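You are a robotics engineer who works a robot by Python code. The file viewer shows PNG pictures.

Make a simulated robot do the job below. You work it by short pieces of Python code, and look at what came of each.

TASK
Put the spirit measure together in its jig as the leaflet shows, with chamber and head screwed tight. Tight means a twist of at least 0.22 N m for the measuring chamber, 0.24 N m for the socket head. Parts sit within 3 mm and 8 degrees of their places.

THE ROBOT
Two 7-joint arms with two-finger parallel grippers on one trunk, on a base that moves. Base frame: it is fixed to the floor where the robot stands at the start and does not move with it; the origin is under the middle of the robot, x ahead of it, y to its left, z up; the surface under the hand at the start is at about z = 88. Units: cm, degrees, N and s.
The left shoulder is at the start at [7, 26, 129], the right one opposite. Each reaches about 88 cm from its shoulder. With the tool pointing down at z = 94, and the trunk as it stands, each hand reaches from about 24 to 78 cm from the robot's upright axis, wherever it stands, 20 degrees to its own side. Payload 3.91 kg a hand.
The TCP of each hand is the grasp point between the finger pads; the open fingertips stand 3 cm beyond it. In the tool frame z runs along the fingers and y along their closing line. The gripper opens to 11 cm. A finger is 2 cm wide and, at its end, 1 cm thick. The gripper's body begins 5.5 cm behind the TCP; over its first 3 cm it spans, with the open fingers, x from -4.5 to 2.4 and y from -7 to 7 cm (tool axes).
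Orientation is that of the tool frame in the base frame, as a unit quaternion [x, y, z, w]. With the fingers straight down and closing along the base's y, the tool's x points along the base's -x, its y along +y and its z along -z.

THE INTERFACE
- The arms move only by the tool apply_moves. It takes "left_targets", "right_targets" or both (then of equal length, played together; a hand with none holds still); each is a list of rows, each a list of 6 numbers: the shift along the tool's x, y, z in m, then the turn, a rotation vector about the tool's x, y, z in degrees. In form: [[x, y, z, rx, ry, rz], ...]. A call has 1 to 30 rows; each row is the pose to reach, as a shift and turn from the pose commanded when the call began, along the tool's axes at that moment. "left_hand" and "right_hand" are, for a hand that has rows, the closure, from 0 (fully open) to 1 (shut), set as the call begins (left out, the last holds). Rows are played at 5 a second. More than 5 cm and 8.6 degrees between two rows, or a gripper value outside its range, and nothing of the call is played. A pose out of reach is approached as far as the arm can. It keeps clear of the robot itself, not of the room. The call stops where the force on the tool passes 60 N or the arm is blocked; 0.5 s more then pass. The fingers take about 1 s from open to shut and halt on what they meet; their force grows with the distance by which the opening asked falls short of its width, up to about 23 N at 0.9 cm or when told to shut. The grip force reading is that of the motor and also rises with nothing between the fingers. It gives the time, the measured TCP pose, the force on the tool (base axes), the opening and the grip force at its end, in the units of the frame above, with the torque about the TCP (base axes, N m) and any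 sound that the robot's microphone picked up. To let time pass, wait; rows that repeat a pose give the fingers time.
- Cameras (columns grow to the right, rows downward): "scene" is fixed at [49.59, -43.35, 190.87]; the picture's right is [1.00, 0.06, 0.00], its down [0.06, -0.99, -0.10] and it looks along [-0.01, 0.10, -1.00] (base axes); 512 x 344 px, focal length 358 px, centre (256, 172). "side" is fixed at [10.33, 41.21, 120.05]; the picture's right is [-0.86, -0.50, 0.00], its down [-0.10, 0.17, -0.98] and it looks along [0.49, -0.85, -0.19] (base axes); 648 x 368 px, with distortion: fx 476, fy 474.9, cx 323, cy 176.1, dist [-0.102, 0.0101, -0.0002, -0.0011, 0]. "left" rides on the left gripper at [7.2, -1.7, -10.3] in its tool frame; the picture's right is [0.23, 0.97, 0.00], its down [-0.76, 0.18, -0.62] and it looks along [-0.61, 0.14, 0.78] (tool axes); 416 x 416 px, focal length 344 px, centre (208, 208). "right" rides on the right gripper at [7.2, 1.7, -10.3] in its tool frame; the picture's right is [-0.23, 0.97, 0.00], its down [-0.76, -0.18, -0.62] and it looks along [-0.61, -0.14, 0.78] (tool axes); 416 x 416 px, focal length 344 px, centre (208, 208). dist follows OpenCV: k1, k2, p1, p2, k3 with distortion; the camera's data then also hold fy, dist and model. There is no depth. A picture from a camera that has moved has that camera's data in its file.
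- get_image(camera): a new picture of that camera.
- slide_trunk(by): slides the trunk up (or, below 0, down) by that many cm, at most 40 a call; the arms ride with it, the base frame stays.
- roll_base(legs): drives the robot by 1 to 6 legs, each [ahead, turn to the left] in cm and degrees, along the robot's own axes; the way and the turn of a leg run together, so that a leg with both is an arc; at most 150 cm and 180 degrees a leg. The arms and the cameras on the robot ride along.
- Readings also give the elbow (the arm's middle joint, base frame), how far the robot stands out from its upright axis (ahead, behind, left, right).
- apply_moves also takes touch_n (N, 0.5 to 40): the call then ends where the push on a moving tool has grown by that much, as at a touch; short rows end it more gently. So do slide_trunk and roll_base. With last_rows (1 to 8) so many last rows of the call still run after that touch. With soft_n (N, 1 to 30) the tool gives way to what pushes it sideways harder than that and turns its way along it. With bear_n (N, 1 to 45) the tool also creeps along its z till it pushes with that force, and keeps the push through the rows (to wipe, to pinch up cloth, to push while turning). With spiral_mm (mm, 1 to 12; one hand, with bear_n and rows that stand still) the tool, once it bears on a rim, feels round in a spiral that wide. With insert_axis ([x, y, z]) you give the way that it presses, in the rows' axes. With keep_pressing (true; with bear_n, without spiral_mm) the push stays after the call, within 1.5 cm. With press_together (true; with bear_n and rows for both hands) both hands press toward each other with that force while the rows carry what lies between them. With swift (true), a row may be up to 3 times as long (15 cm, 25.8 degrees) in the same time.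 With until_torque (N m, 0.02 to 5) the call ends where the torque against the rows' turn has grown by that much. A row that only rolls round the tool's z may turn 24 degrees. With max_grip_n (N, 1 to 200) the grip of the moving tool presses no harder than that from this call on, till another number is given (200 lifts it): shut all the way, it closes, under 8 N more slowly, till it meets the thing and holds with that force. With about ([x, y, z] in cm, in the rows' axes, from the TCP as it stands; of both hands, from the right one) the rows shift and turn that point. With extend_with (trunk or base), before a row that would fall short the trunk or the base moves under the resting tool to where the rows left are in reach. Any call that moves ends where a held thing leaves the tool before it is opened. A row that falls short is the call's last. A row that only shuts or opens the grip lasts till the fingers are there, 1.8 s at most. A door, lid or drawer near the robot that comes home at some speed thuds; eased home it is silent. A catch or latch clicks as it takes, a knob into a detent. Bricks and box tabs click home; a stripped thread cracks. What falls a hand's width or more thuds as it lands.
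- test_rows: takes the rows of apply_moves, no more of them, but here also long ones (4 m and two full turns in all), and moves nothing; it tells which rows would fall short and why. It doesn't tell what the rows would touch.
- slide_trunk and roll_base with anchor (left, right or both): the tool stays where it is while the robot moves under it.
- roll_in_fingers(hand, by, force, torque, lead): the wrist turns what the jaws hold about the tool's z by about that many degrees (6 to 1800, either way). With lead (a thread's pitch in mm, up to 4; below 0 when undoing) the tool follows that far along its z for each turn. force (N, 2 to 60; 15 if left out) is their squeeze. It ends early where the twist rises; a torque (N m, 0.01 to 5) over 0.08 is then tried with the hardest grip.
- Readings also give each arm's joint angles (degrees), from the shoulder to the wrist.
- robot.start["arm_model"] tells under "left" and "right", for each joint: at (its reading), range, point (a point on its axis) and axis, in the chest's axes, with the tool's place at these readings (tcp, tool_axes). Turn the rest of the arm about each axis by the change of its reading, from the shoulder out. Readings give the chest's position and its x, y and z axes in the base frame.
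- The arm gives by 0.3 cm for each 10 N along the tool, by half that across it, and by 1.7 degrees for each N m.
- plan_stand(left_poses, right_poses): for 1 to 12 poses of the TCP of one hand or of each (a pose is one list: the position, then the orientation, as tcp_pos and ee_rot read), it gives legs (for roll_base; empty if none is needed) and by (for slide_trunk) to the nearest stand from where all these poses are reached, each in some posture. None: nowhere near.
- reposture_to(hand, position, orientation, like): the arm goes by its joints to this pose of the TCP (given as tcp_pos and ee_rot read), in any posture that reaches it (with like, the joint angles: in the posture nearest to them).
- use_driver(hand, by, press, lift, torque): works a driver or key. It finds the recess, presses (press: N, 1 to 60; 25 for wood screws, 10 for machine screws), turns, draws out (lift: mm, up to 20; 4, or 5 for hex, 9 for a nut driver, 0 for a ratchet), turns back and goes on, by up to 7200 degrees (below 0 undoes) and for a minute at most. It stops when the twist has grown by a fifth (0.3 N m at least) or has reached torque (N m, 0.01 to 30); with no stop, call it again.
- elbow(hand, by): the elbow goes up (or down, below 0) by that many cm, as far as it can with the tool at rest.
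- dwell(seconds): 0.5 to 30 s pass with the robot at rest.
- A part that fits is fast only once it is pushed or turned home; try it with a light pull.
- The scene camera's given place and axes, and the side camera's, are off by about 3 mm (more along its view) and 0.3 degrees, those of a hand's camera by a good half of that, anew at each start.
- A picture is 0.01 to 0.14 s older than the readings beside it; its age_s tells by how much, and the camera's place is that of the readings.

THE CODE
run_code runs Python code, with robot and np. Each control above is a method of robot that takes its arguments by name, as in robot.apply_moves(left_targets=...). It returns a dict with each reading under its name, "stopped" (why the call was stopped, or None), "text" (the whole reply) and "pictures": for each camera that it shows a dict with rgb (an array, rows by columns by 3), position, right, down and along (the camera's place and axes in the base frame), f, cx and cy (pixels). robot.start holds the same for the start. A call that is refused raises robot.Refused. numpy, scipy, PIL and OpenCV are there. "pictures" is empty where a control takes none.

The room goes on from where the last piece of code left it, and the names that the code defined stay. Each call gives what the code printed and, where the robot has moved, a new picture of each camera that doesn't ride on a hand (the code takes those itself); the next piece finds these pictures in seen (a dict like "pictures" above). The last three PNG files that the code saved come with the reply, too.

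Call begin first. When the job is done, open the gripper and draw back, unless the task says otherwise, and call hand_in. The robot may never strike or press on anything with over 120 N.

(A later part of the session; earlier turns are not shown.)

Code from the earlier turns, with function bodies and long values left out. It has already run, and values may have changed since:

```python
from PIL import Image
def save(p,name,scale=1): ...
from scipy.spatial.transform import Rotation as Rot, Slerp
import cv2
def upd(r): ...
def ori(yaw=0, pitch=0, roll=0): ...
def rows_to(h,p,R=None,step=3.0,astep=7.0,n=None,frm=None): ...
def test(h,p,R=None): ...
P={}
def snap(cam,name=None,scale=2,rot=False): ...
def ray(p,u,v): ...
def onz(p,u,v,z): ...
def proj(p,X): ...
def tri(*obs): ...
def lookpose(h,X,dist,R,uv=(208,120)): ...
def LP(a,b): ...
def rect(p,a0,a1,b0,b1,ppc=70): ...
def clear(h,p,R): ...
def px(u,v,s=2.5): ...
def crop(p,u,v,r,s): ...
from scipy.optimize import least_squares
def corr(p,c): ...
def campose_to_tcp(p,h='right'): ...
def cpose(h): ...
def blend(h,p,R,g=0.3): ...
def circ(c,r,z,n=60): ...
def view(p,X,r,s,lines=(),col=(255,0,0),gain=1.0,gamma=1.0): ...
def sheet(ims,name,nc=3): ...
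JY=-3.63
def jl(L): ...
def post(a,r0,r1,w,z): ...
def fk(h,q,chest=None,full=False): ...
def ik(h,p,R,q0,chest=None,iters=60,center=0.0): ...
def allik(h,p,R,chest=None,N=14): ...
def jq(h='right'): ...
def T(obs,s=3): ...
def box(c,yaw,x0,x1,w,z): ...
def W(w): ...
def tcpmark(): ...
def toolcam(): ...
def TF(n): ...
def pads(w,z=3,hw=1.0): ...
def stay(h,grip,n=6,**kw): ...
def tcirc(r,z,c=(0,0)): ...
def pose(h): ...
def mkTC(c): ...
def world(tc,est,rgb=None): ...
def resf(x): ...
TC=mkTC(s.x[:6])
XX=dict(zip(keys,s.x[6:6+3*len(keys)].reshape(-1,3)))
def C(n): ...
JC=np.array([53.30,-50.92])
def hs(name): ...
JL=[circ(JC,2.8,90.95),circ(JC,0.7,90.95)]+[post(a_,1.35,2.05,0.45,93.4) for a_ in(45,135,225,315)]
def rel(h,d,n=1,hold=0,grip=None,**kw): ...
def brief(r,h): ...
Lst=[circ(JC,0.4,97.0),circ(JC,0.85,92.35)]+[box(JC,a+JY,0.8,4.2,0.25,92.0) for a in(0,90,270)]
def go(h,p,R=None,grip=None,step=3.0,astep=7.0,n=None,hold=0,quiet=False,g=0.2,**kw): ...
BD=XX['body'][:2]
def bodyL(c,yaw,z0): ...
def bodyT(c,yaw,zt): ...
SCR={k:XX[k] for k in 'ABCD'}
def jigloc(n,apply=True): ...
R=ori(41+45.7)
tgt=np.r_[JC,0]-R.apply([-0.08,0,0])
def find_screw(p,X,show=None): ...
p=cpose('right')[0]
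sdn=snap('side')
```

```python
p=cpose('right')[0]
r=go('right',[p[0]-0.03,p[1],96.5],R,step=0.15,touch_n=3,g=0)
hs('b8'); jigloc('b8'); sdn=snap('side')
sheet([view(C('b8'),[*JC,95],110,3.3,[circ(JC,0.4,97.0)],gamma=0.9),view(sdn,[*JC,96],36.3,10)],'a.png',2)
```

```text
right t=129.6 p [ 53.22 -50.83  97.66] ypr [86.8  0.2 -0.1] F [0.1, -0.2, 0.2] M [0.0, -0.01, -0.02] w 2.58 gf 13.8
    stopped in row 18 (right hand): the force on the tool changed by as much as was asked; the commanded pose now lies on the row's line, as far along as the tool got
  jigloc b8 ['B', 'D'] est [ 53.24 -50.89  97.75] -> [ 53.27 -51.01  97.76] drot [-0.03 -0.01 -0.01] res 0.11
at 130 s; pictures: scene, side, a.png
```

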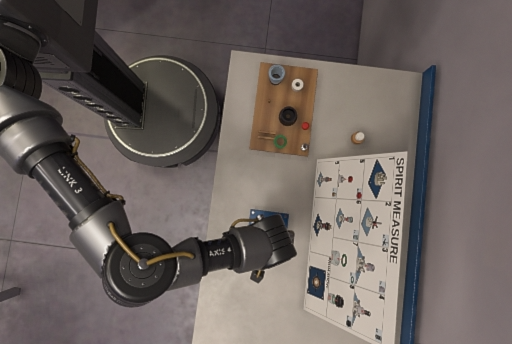

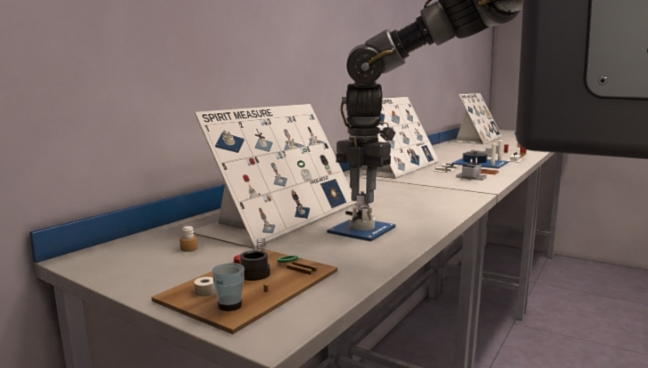

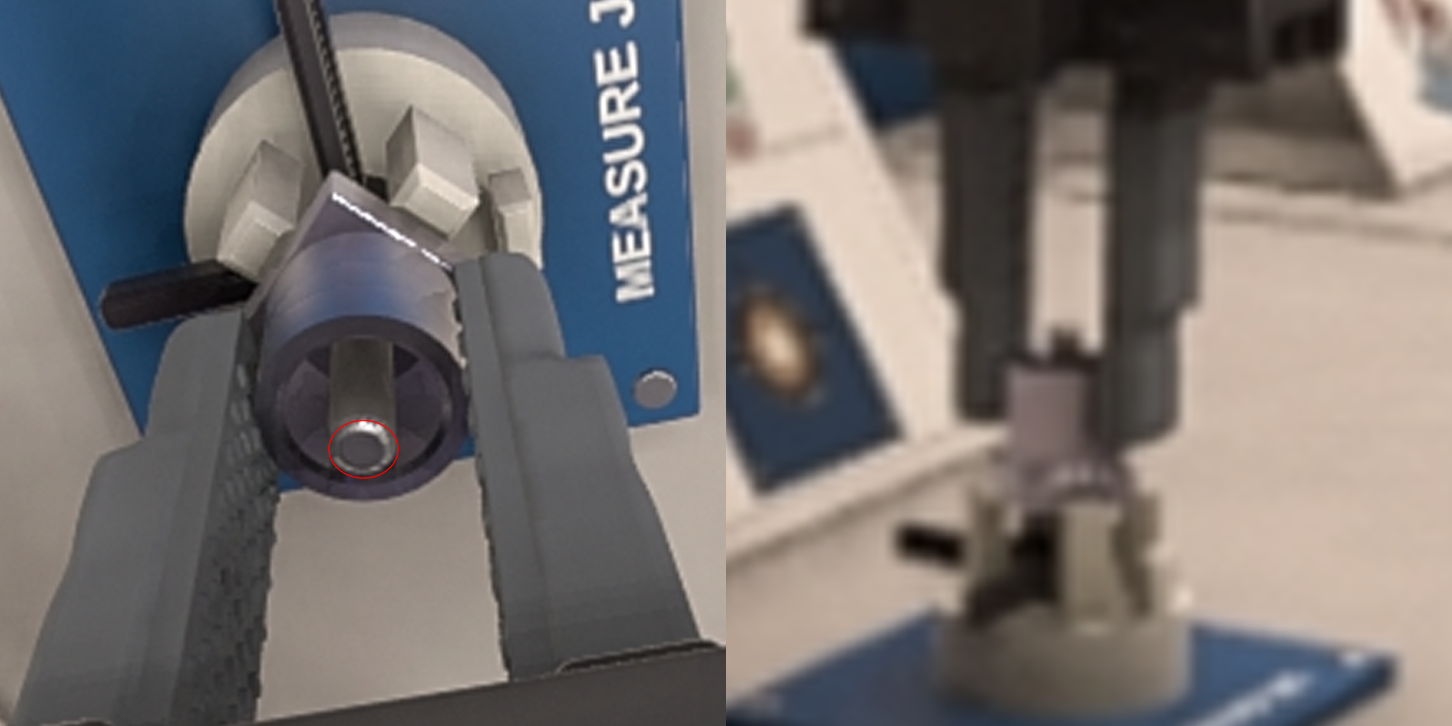

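```python
r=rel('right',[0,0,-0.15],n=2,hold=5,g=0)
r=rel('right',[0,0,-0.1],n=1,hold=5,g=0)
hs('b9'); jigloc('b9')
t,Rr=P['b9']['est']
Lp=[post(a_,1.35,2.05,0.45,93.1) for a_ in(45,135,225,315)]
sheet([view(C('b9'),[*JC,94],60,8,Lp+[box(JC,JY+45,-1.3,1.3,1.3,t[2]-4.7),box(JC,JY+45,-1.3,1.3,1.3,t[2]-4.0)],gamma=0.9)],'a.png',1)
```

```text
right t=131.0 p [ 53.41 -50.82  97.53] ypr [86.8  0.2 -0.1] F [-1.8, -0.5, 0.2] M [0.0, -0.01, -0.02] w 2.58 gf 13.6
right t=132.3 p [ 53.41 -50.81  97.49] ypr [86.8  0.2 -0.1] F [0.0, 0.8, 1.1] M [0.03, 0.04, -0.01] w 2.58 gf 13.5
  jigloc b9 ['B', 'D'] est [ 53.39 -50.88  97.53] -> [ 53.31 -50.99  97.57] drot [-0.02  0.03 -0.03] res 0.2
at 132 s; pictures: scene, side, a.png
```

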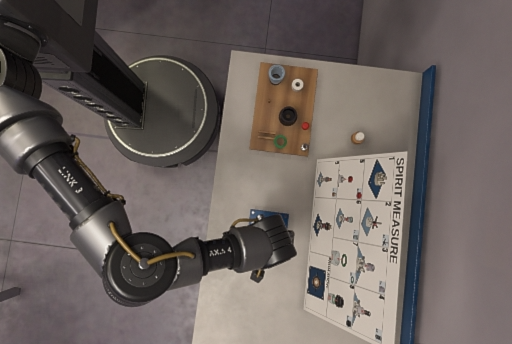

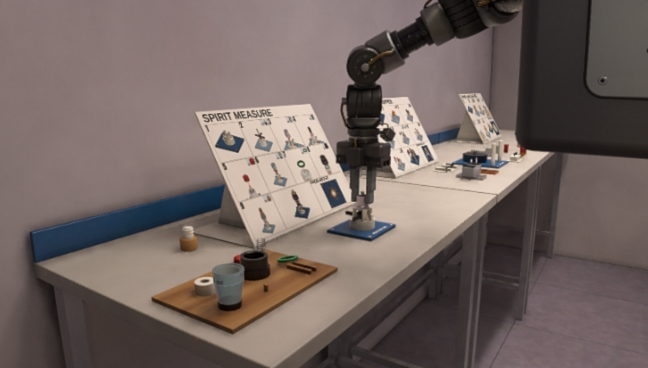

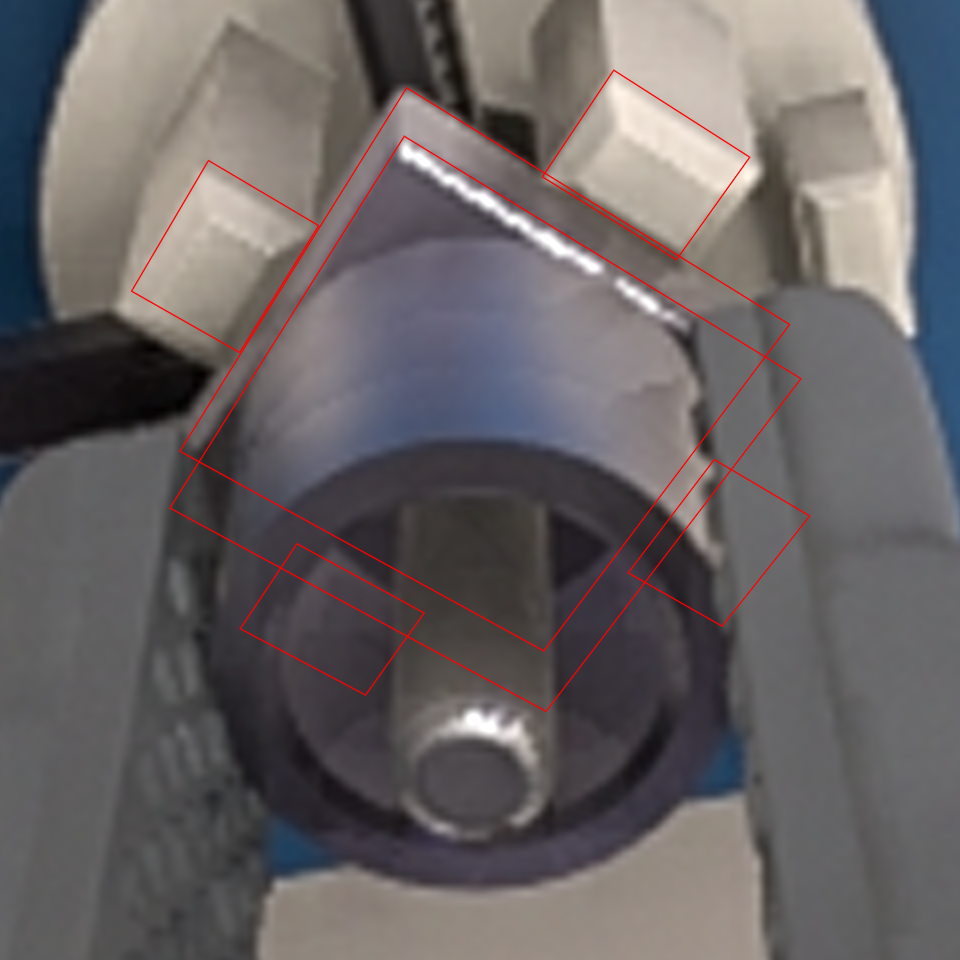

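```python
p=cpose('right')[0]
r=go('right',[p[0],p[1],96.5],R,step=0.1,touch_n=4,g=0)
r=rel('right',[0,0,-0.2],n=2,hold=5,g=0)
hs('b10'); jigloc('b10'); sdn=snap('side')
sheet([view(C('b10'),[*JC,95],110,3.3,[circ(JC,0.4,97.0)],gamma=0.9),view(sdn,[*JC,96],36.3,10)],'a.png',2)
```

```text
right t=134.5 p [ 53.33 -50.86  97.05] ypr [86.8  0.2 -0.1] F [-0.7, 0.0, 0.6] M [0.03, -0.02, -0.01] w 2.58 gf 13.5
    stopped in row 8 (right hand): the force on the tool changed by as much as was asked; the commanded pose now lies on the row's line, as far along as the tool got
right t=135.9 p [ 53.33 -50.85  97.05] ypr [86.8  0.2 -0.2] F [-0.4, -0.9, 4.3] M [-0.04, 0.03, 0.02] w 2.58 gf 14.0
  jigloc b10 ['B', 'D'] est [ 53.33 -50.88  97.01] -> [ 53.33 -50.97  97.08] drot [-0.02  0.01 -0.  ] res 0.16
at 136 s; pictures: scene, side, a.png
```

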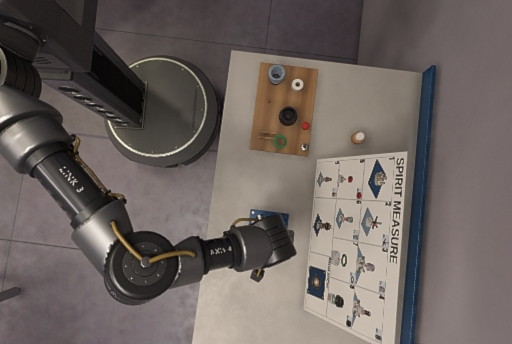

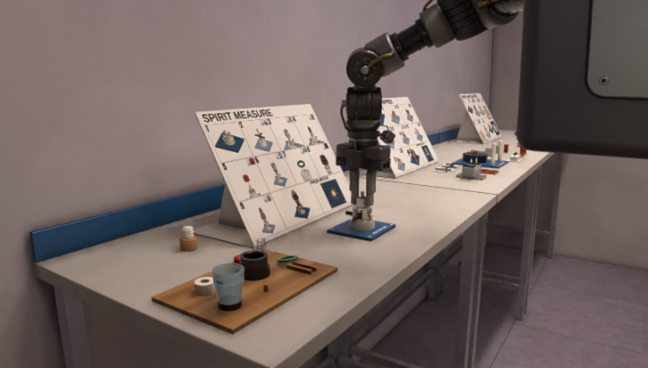

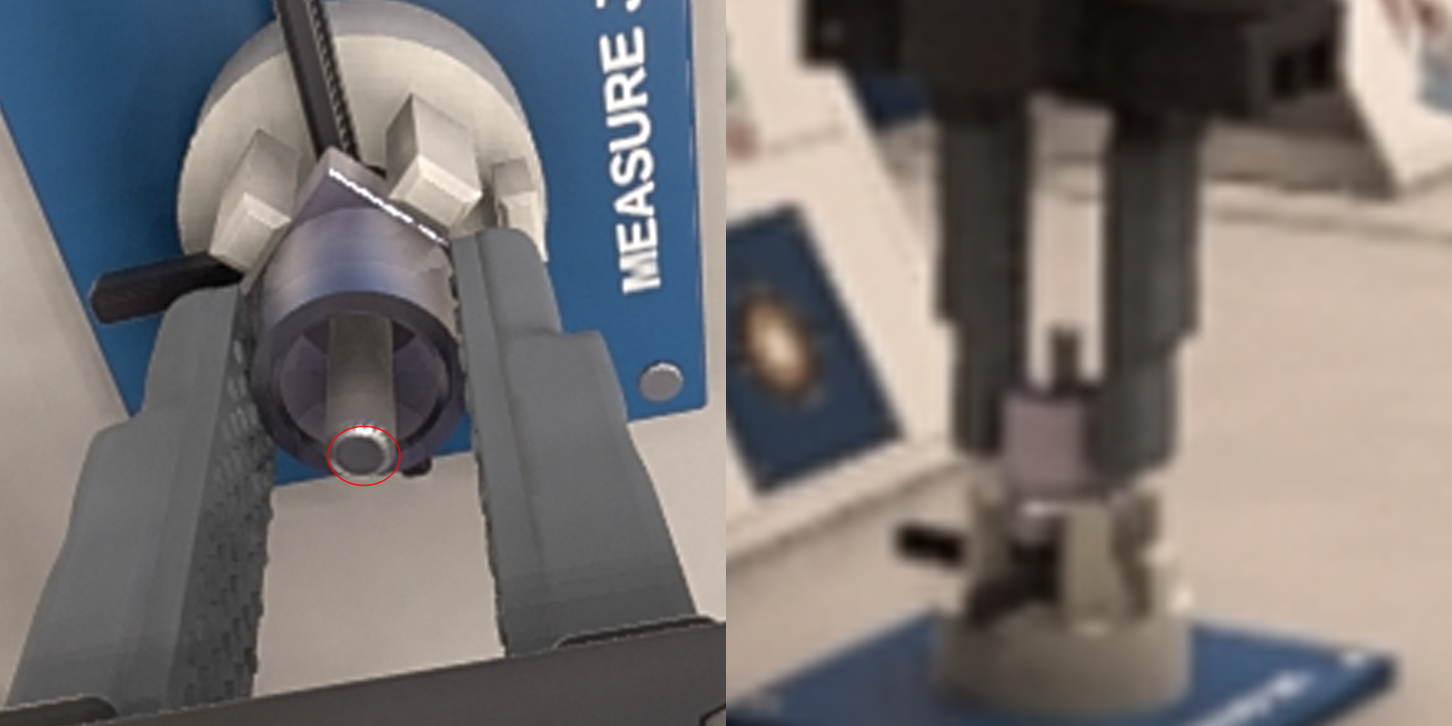

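```python
stay('right',W(4.2),n=4)
go('right',[*JC,103],R,step=1.5,hold=1)
hs('b11'); jigloc('b11')
go('right',[54,-45,106],ori(87),quiet=True,grip=W(7))
SP=np.array([62.38,-26.17]); CP=XX['cap'][:2]
for nm,yaw,pit in [('p0',100,0),('p1',10,0),('p2',5,25)]:
    R2=ori(yaw,pit); t=lookpose('right',[62.4,-24,90],21,R2,uv=(208,125))
    go('right',t,R2,hold=2,astep=8); hs(nm)
Lsp=[circ(SP,0.75,91.6),circ(SP,0.75,88.83),circ(CP,0.95,88.83),circ(CP,0.95,89.9),circ(CP,0.6,90.1)]
sheet([view(C(n),[*SP,90.3],40,6.5,Lsp,gamma=0.9) for n in('p0','p1','p2')]+[view(C(n),[*CP,89.5],40,6.5,Lsp,gamma=0.9) for n in('p0','p1','p2')],'a.png',3)
sheet([view(C('b11'),[*JC,94],70,7,bodyL(JC,JY+45,92.35),gamma=0.9)],'b.png',1)
```

```text
right t=137.7 p [ 53.37 -50.88  97.  ] ypr [86.8  0.2  0. ] F [-0.6, 0.6, 0.0] M [-0.03, 0.0, 0.01] w 4.18 gf 0.0
right t=139.1 p [ 53.12 -50.81 103.1 ] ypr [86.8  0.2 -0.1] F [0.4, -0.7, -0.2] M [-0.02, 0.03, 0.01] w 4.18 gf 0.1
  jigloc b11 ['C'] est [ 53.21 -50.83 103.14] -> [ 53.19 -50.96 103.07] drot [-0.06  0.02 -0.02] res 0.27
right t=142.5 p [ 62.35 -25.53  98.75] ypr [100.1   0.1  -0.1] F [0.3, 1.1, -0.1] M [0.04, 0.02, 0.01] w 6.98 gf 0.1
right t=145.5 p [ 60.94 -24.02  98.58] ypr [ 9.8  0.2 -0.1] F [0.3, 0.5, -1.0] M [0.0, 0.0, -0.01] w 6.98 gf 0.0
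right t=147.0 p [ 57.5  -24.07  97.19] ypr [ 5.3 25.1 -0.1] F [-0.9, -0.4, 0.2] M [-0.01, -0.01, 0.0] w 6.98 gf 0.1
at 147 s; pictures: scene, side, a.png, b.png
```

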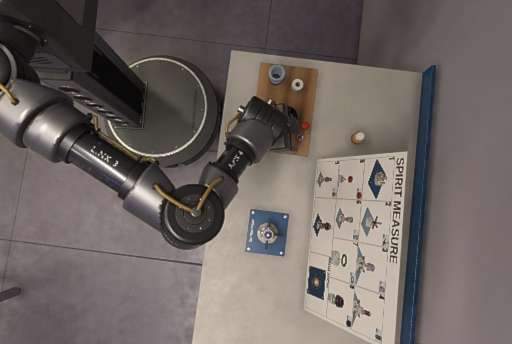

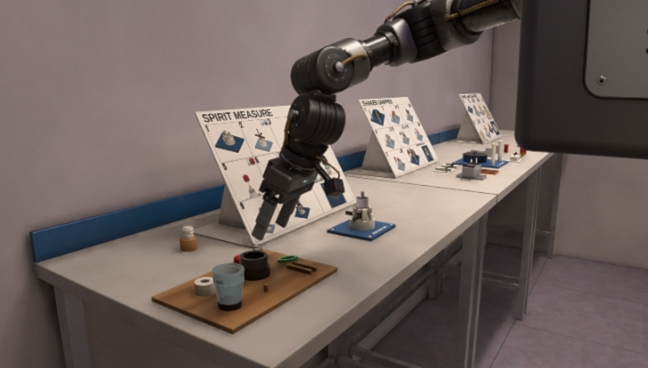

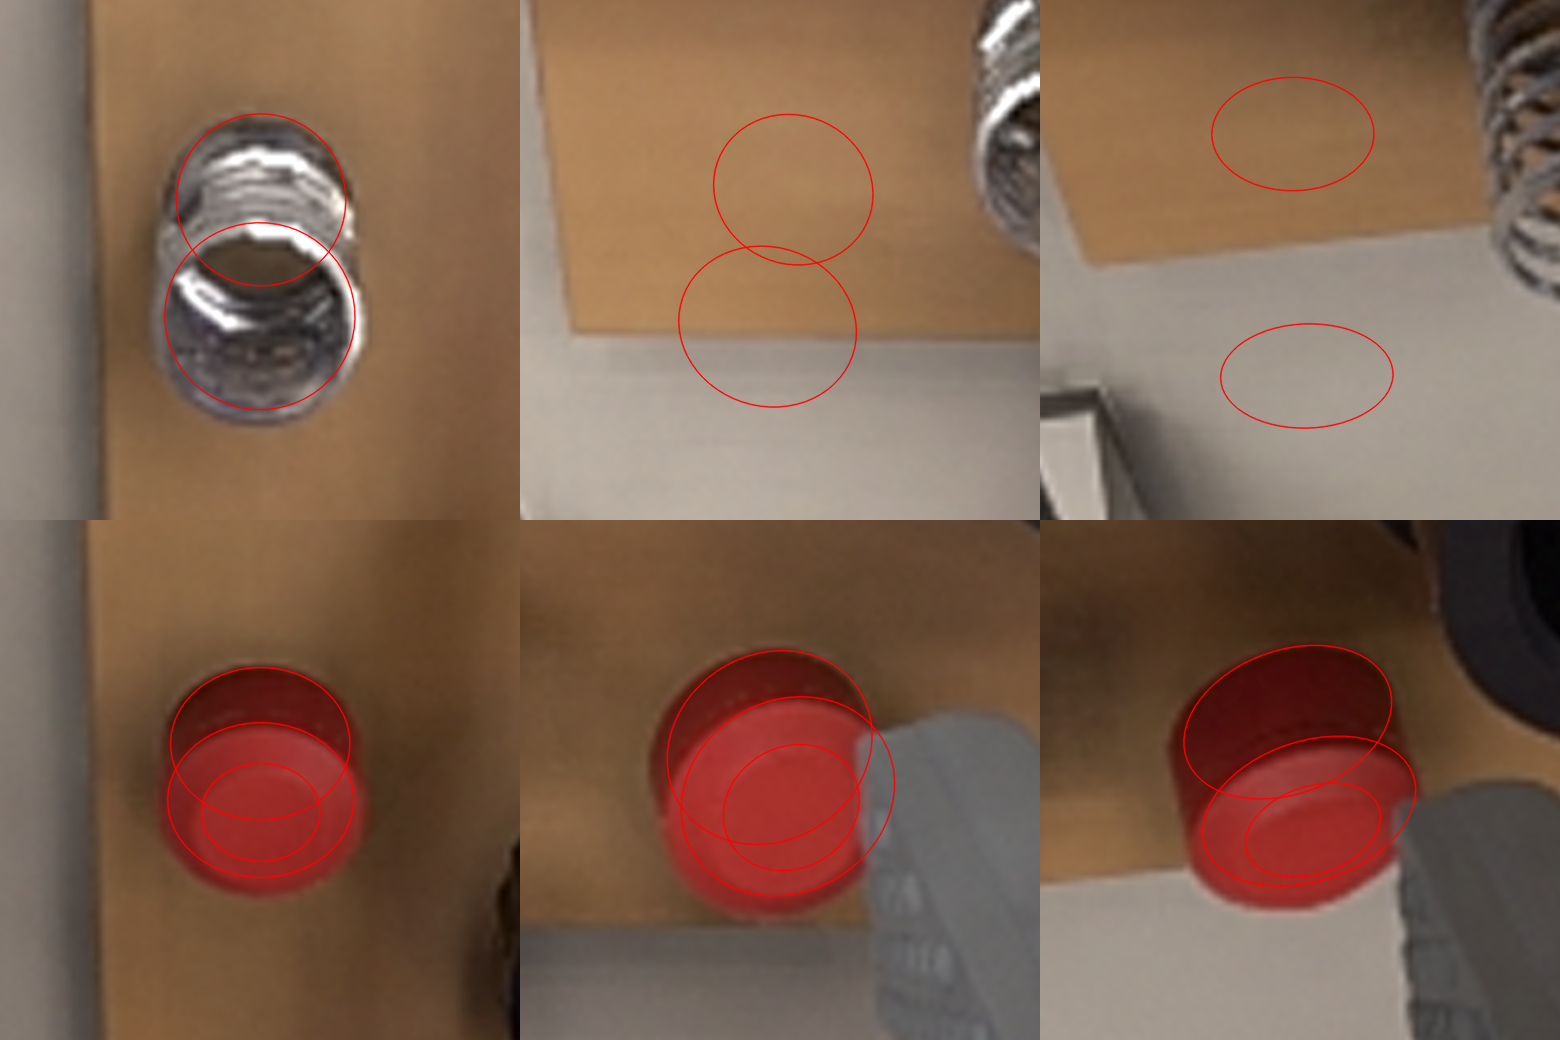

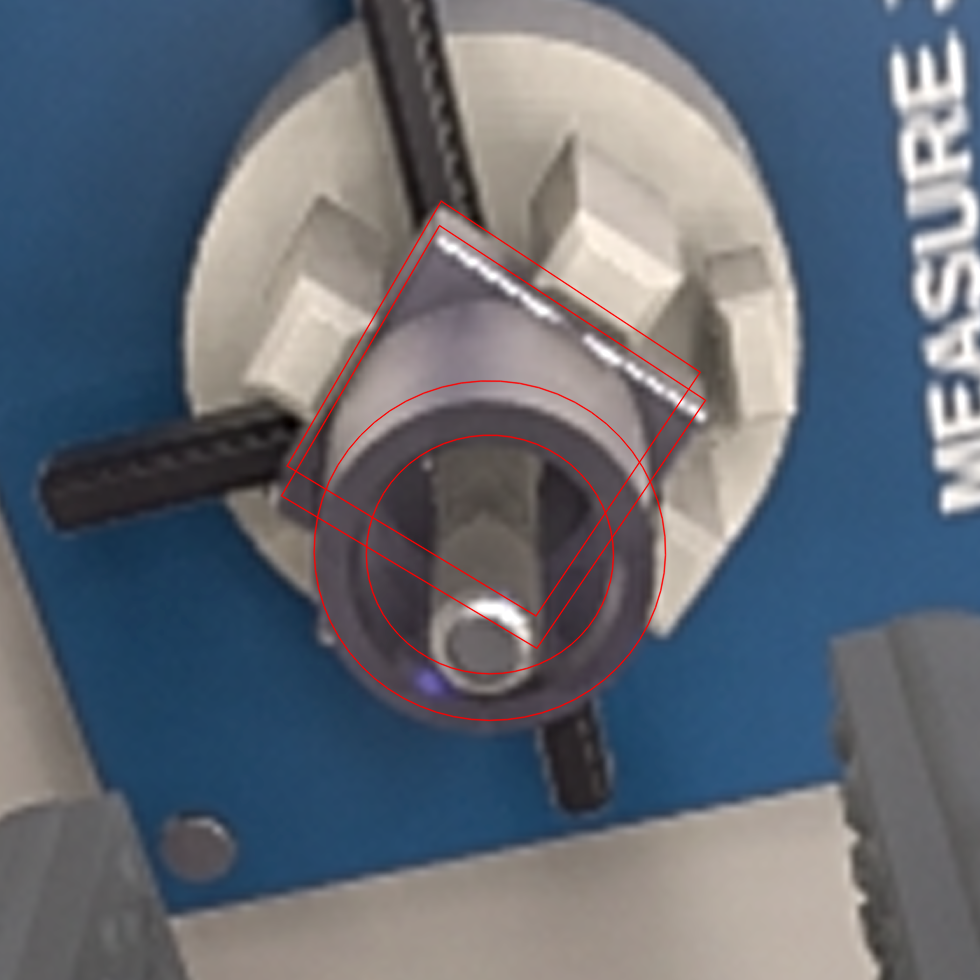

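```python
hs('p3')
sheet([cv2.resize(P[n]['rgb'][:290],None,fx=1.9,fy=1.9,interpolation=cv2.INTER_CUBIC) for n in('p0','p1','p2','p3')],'a.png',2)
for n in('p0','p1','p2','p3'): print(n,P[n]['est'][0],P[n]['age_s'])
```

```text
p0 [ 62.335 -25.507  98.716] 0.037
p1 [ 60.929 -23.955  98.58 ] 0.052
p2 [ 57.454 -24.06   97.247] 0.051
p3 [ 57.454 -24.06   97.247] 0.051
at 147 s; pictures: a.png
```

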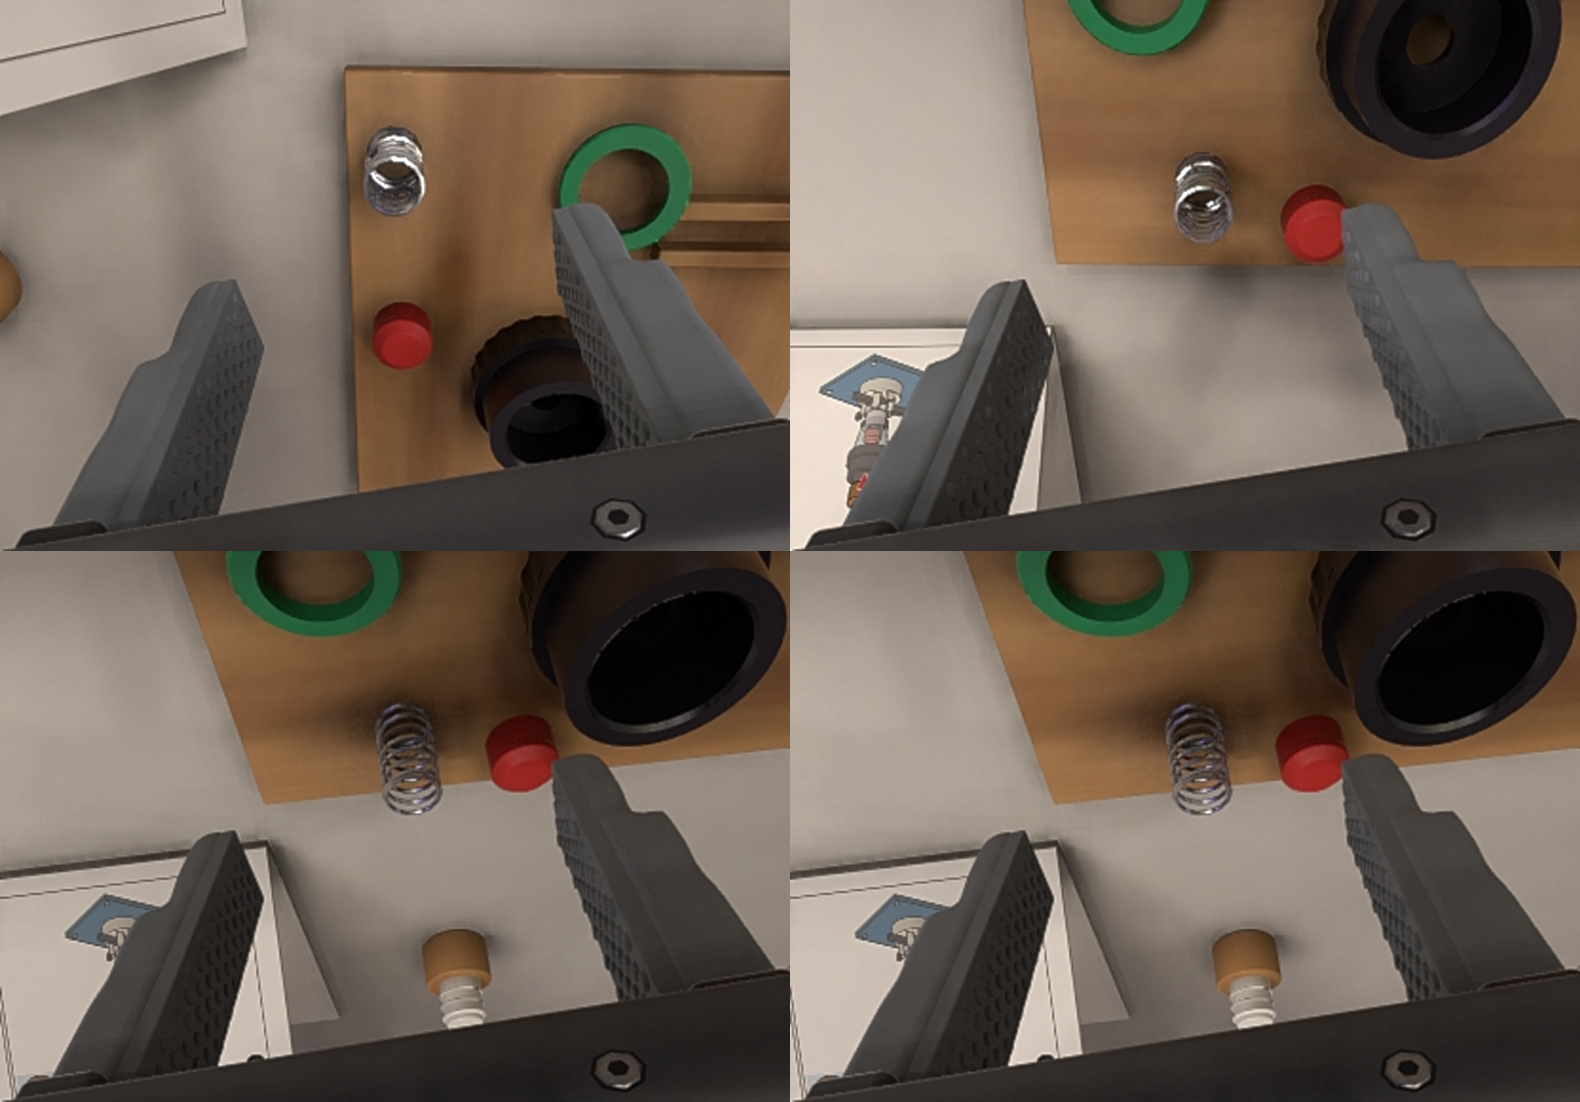

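```python
def pp(u,v): return px(u,v,1.9)
top=tri((C('p1'),*pp(1204-790,214)),(C('p2'),*pp(413,797-551))); print(top)
bot=tri((C('p1'),*pp(1202-790,179)),(C('p2'),*pp(404,722-551))); print(bot)
SP=top[0][:2]
R2=ori(90); t=lookpose('right',[*SP,90.5],19,R2,uv=(208,125))
go('right',[59,-24,100],ori(20,5),quiet=True)
go('right',t,R2,hold=2,astep=8); hs('p4')
def sprL(c): return [circ(c,0.82,91.75),circ(c,0.82,88.83)]
sheet([view(C(n),[*SP,90.3],40,6.5,sprL(SP),gamma=0.9) for n in('p1','p2','p4')],'a.png',3)
```

```text
(array([ 61.04 , -23.493,  91.701]), [array([ 0., -0.]), array([-0.,  0.])])
(array([ 61.18 , -23.481,  88.726]), [array([ 0.4, -0. ]), array([-0.4,  0.1])])
right t=150.8 p [ 60.84 -24.15  97.42] ypr [90.  -0.2  0.2] F [-0.8, 0.3, -0.2] M [0.02, -0.02, -0.02] w 6.98 gf 0.2
at 151 s; pictures: scene, side, a.png
```

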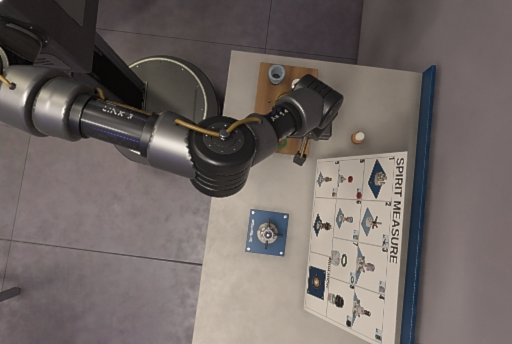

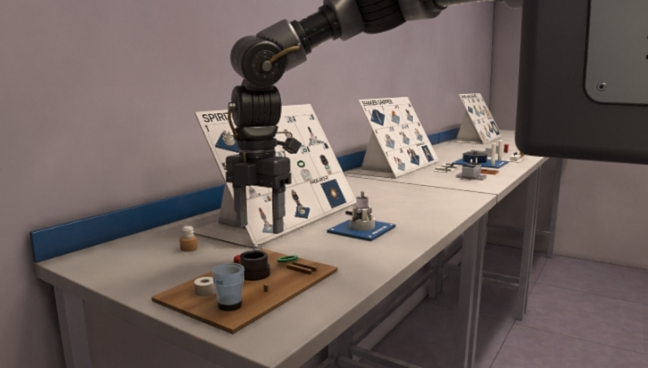

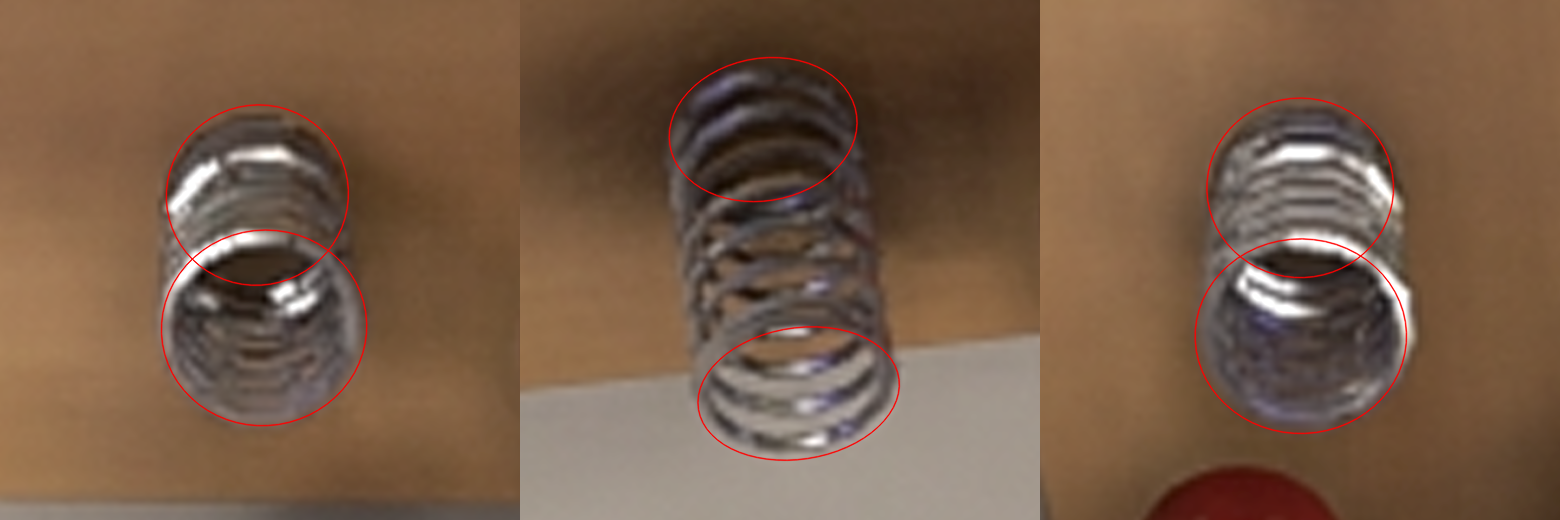

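```python
SP=np.array([61.05,-23.5]); R=ori(90)
go('right',[*SP,96.5],R,grip=W(3.6),hold=3,quiet=True)
hs('p5')
Image.fromarray(view(C('p5'),[*SP,90.5],70,6,sprL(SP))).save('a.png')
```

```text
at 152 s; pictures: scene, side, a.png
```

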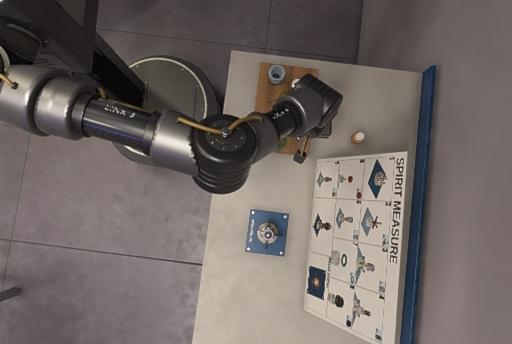

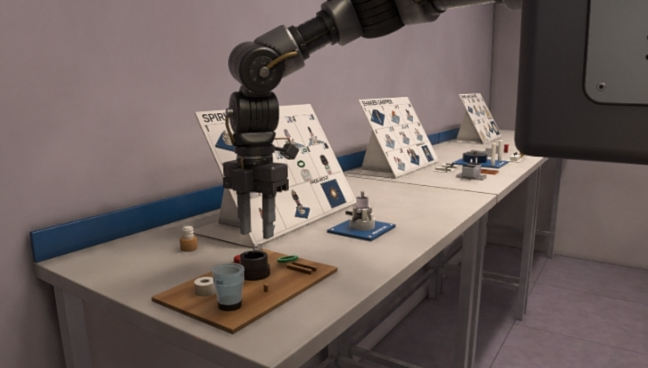

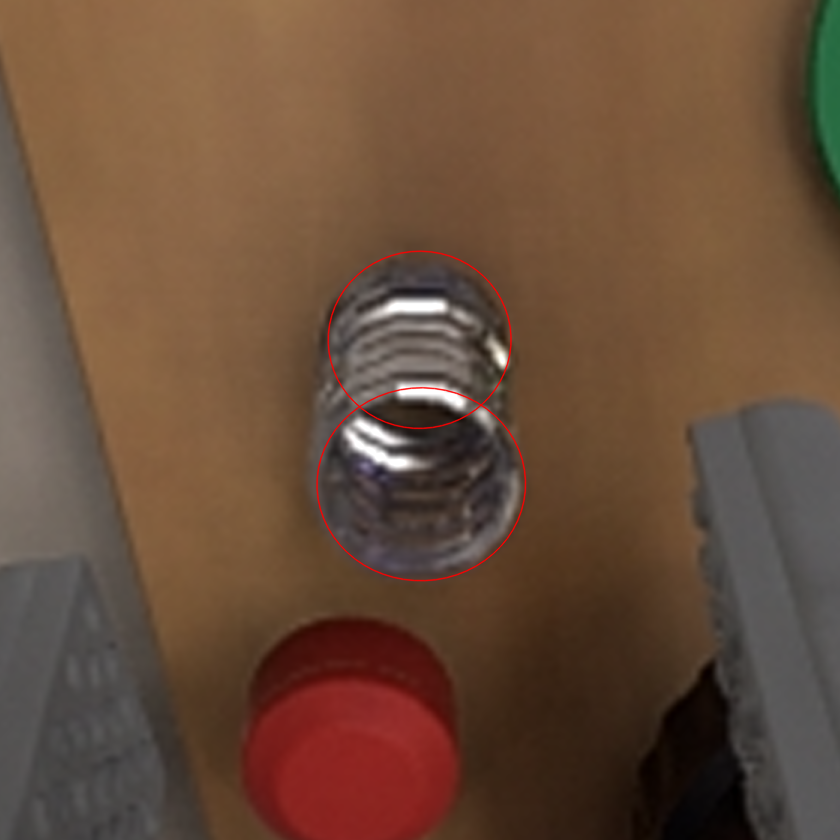

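```python
go('right',[SP[0]+0.02,SP[1],93.6],R,step=1.0,hold=2,touch_n=3)
hs('p6')
stay('right',1.0,n=8,max_grip_n=6)
hs('p7')
rel('right',[0,0,5],n=5,hold=1)
hs('p8')
print([P[n]['est'][0] for n in('p6','p7')])
def sprT(c,zt): return [tcirc(0.82,zt,c),tcirc(0.82,zt+2.82,c)]
sheet([view(TF(n),[0,0,3],60,4.3,sprT((0,0),1.95),gamma=0.9) for n in('p6','p7','p8')],'a.png')
```

```text
right t=153.7 p [ 60.88 -23.56  93.54] ypr [90.   0.2  0.1] F [0.1, -0.4, 0.0] M [-0.02, 0.0, -0.04] w 3.64 gf 0.1
right t=157.1 p [ 61.07 -23.63  93.57] ypr [90.1  0.2  0.2] F [0.2, 0.0, 0.7] M [-0.04, -0.02, -0.01] w 1.59 gf 7.0
right t=158.5 p [ 60.99 -23.56  98.64] ypr [90.   0.2  0. ] F [0.3, -0.7, -0.6] M [0.02, 0.0, 0.01] w 1.59 gf 6.8
[array([ 61.006, -23.446,  93.617]), array([ 61.082, -23.555,  93.559])]
at 158 s; pictures: scene, side, a.png
```

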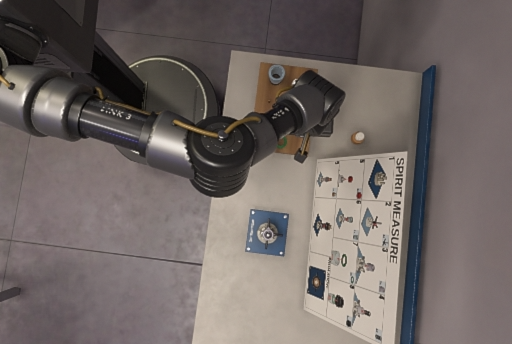

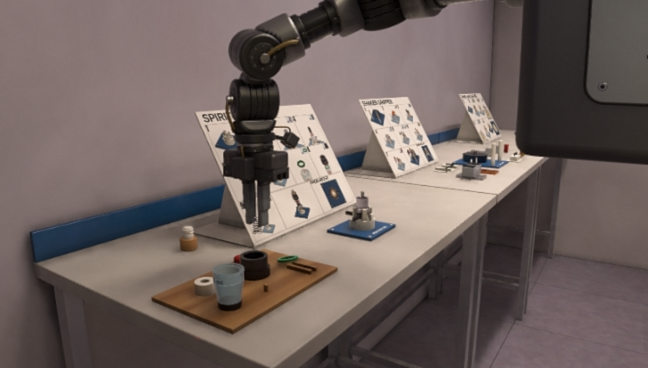

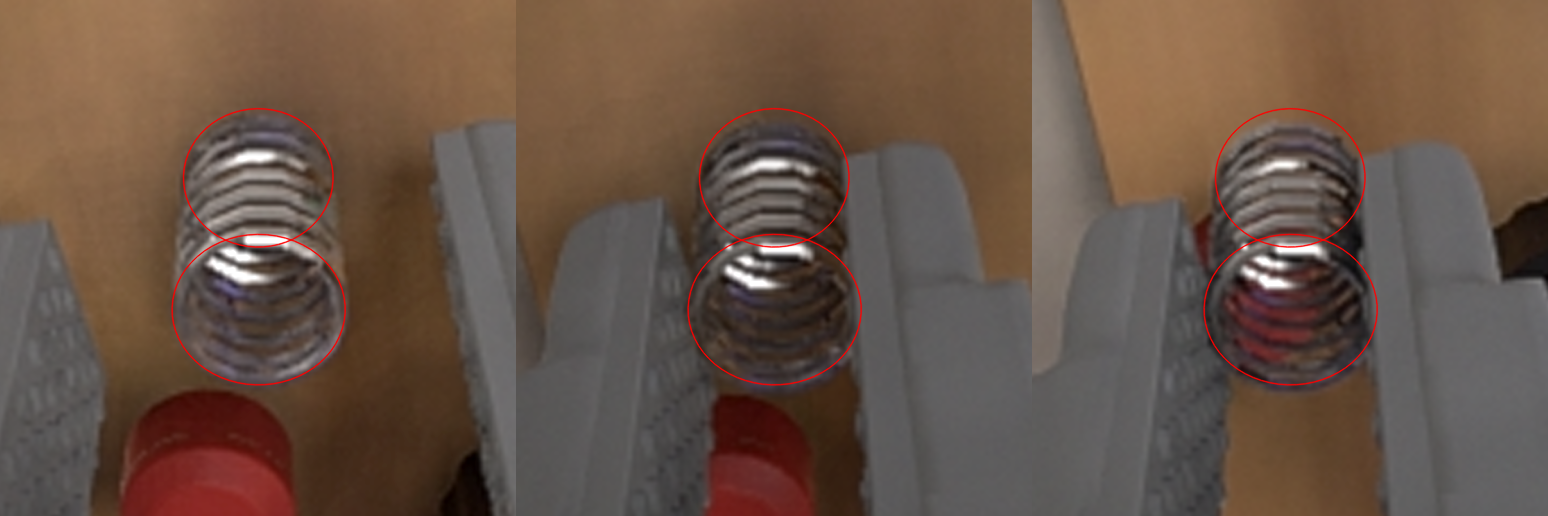

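```python
R=ori(90)
go('right',[*SP,105],R,quiet=True)
tgt=np.r_[JC,0]-R.apply([-0.1,0,0])
go('right',tgt+[0,0,105.5],R,quiet=True,step=2.5)
go('right',tgt+[0,0,102.4],R,step=1.0,hold=3)
hs('p9'); e=jigloc('p9'); print(tgt)
sdn=snap('side')
sheet([view(C('p9'),[*JC,97],90,4,[circ(JC,0.4,97.0),circ(JC,0.82,97.6)],gamma=0.9),view(sdn,[*JC,96],36,10)],'a.png',2)
```

```text
right t=163.9 p [ 53.38 -50.97 102.4 ] ypr [90.  -0.2  0.1] F [-0.4, 0.4, -0.3] M [-0.02, 0.01, -0.02] w 1.59 gf 6.5
  jigloc p9 ['B'] est [ 53.4 -51.  102.5] -> [ 53.36 -51.   102.5 ] drot [-0.    0.02  0.01] res 0.07
[ 53.3  -51.02   0.  ]
at 164 s; pictures: scene, side, a.png
```

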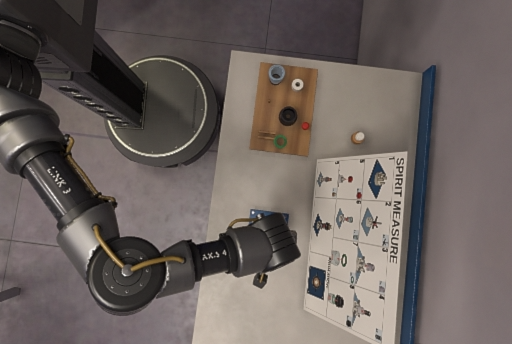

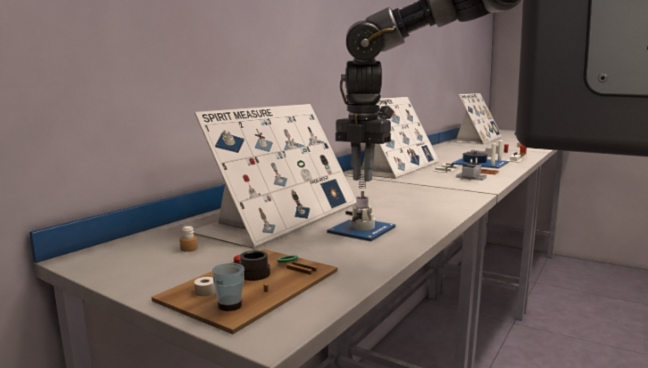

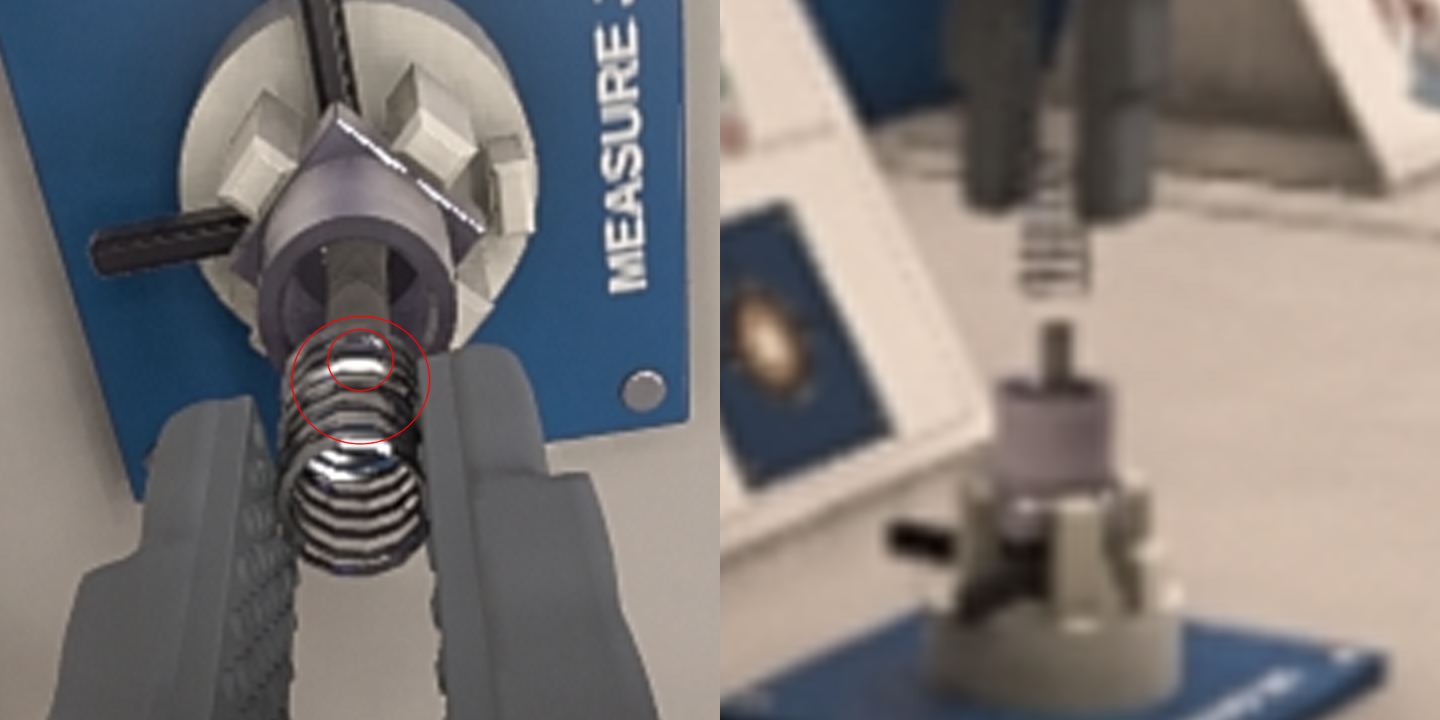

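```python
p=cpose('right')[0]+[-0.07,0,0]
go('right',[p[0],p[1],101.9],R,n=2,g=0,quiet=True)
r=go('right',[p[0],p[1],98.7],R,step=0.15,touch_n=2.2,g=0,hold=1)
hs('p10'); e=jigloc('p10')
sdn=snap('side')
sheet([view(C('p10'),[*JC,96],90,4,[circ(JC,0.4,97.0)],gamma=0.9),view(sdn,[*JC,96],36,10)],'a.png',2)
```

```text
right t=169.5 p [ 53.34 -50.87  98.71] ypr [90.2 -0.2  0.1] F [0.3, -0.7, -0.7] M [-0.01, 0.03, -0.02] w 1.59 gf 7.1
  jigloc p10 ['B', 'D'] est [ 53.31 -50.94  98.71] -> [ 53.27 -51.05  98.74] drot [-0.03  0.02 -0.01] res 0.14
at 170 s; pictures: scene, side, a.png
```

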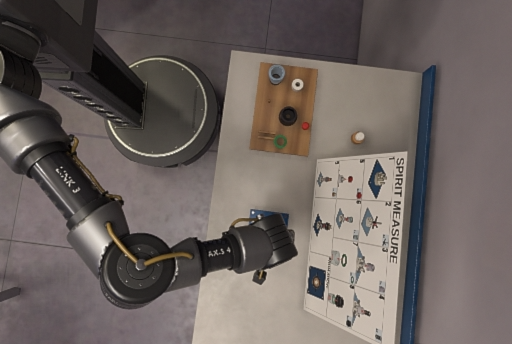

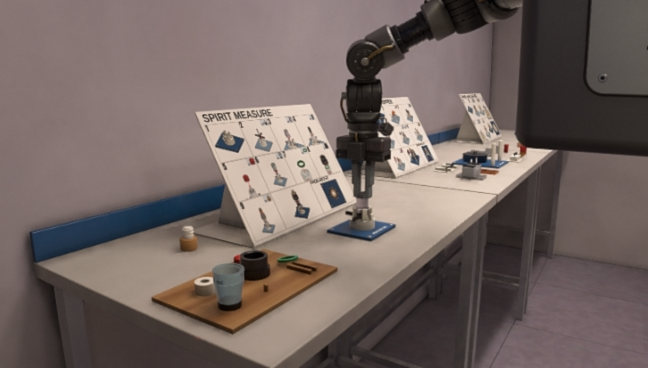

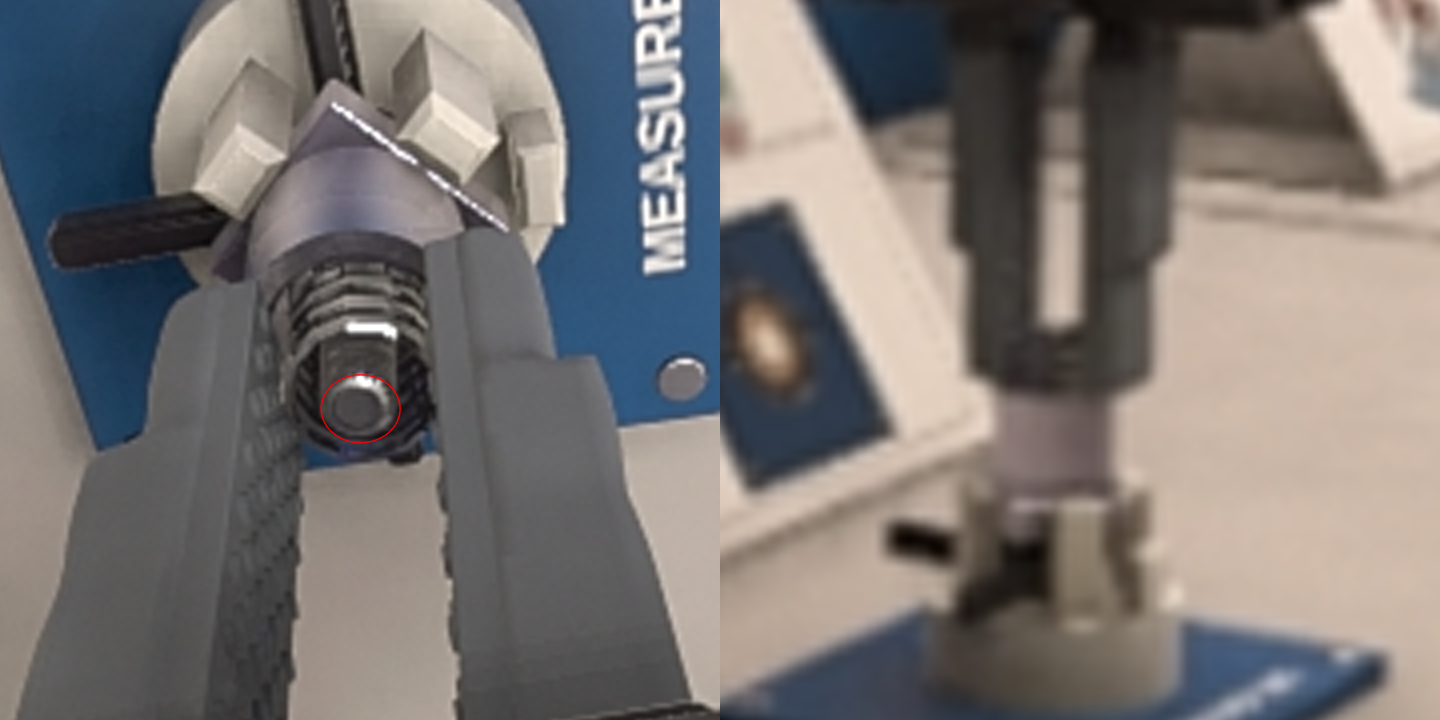

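```python
stay('right',W(3.2),n=5)
go('right',[*JC,103],R,step=1.5,hold=1,quiet=True)
R2=ori(10,22); t=lookpose('right',[*JC,95],19,R2,uv=(208,130))
go('right',[52.5,-51,104],ori(30),grip=W(7),quiet=True,astep=8)
go('right',t,R2,hold=2); hs('p11'); jigloc('p11')
sdn=snap('side')
sheet([view(C('p11'),[*JC,94.5],72,5,[circ(JC,0.4,97.0),circ(JC,0.82,96.1),circ(JC,1.3,95.5)],gamma=0.9),view(sdn,[*JC,95],30,12)],'a.png',2)
```

```text
right t=170.9 p [ 53.26 -51.    98.73] ypr [90.2 -0.1  0.1] F [0.6, 0.5, 0.9] M [0.02, 0.03, 0.01] w 3.21 gf 0.0
right t=175.9 p [ 50.07 -51.4  100.96] ypr [10.1 22.3  0. ] F [-0.2, 0.7, -0.9] M [-0.03, 0.01, -0.02] w 7.03 gf 0.1
  jigloc p11 ['C', 'D'] est [ 50.   -51.33 100.92] -> [ 50.01 -51.32 100.96] drot [ 0.01 -0.01  0.  ] res 0.1
at 176 s; pictures: scene, side, a.png
```

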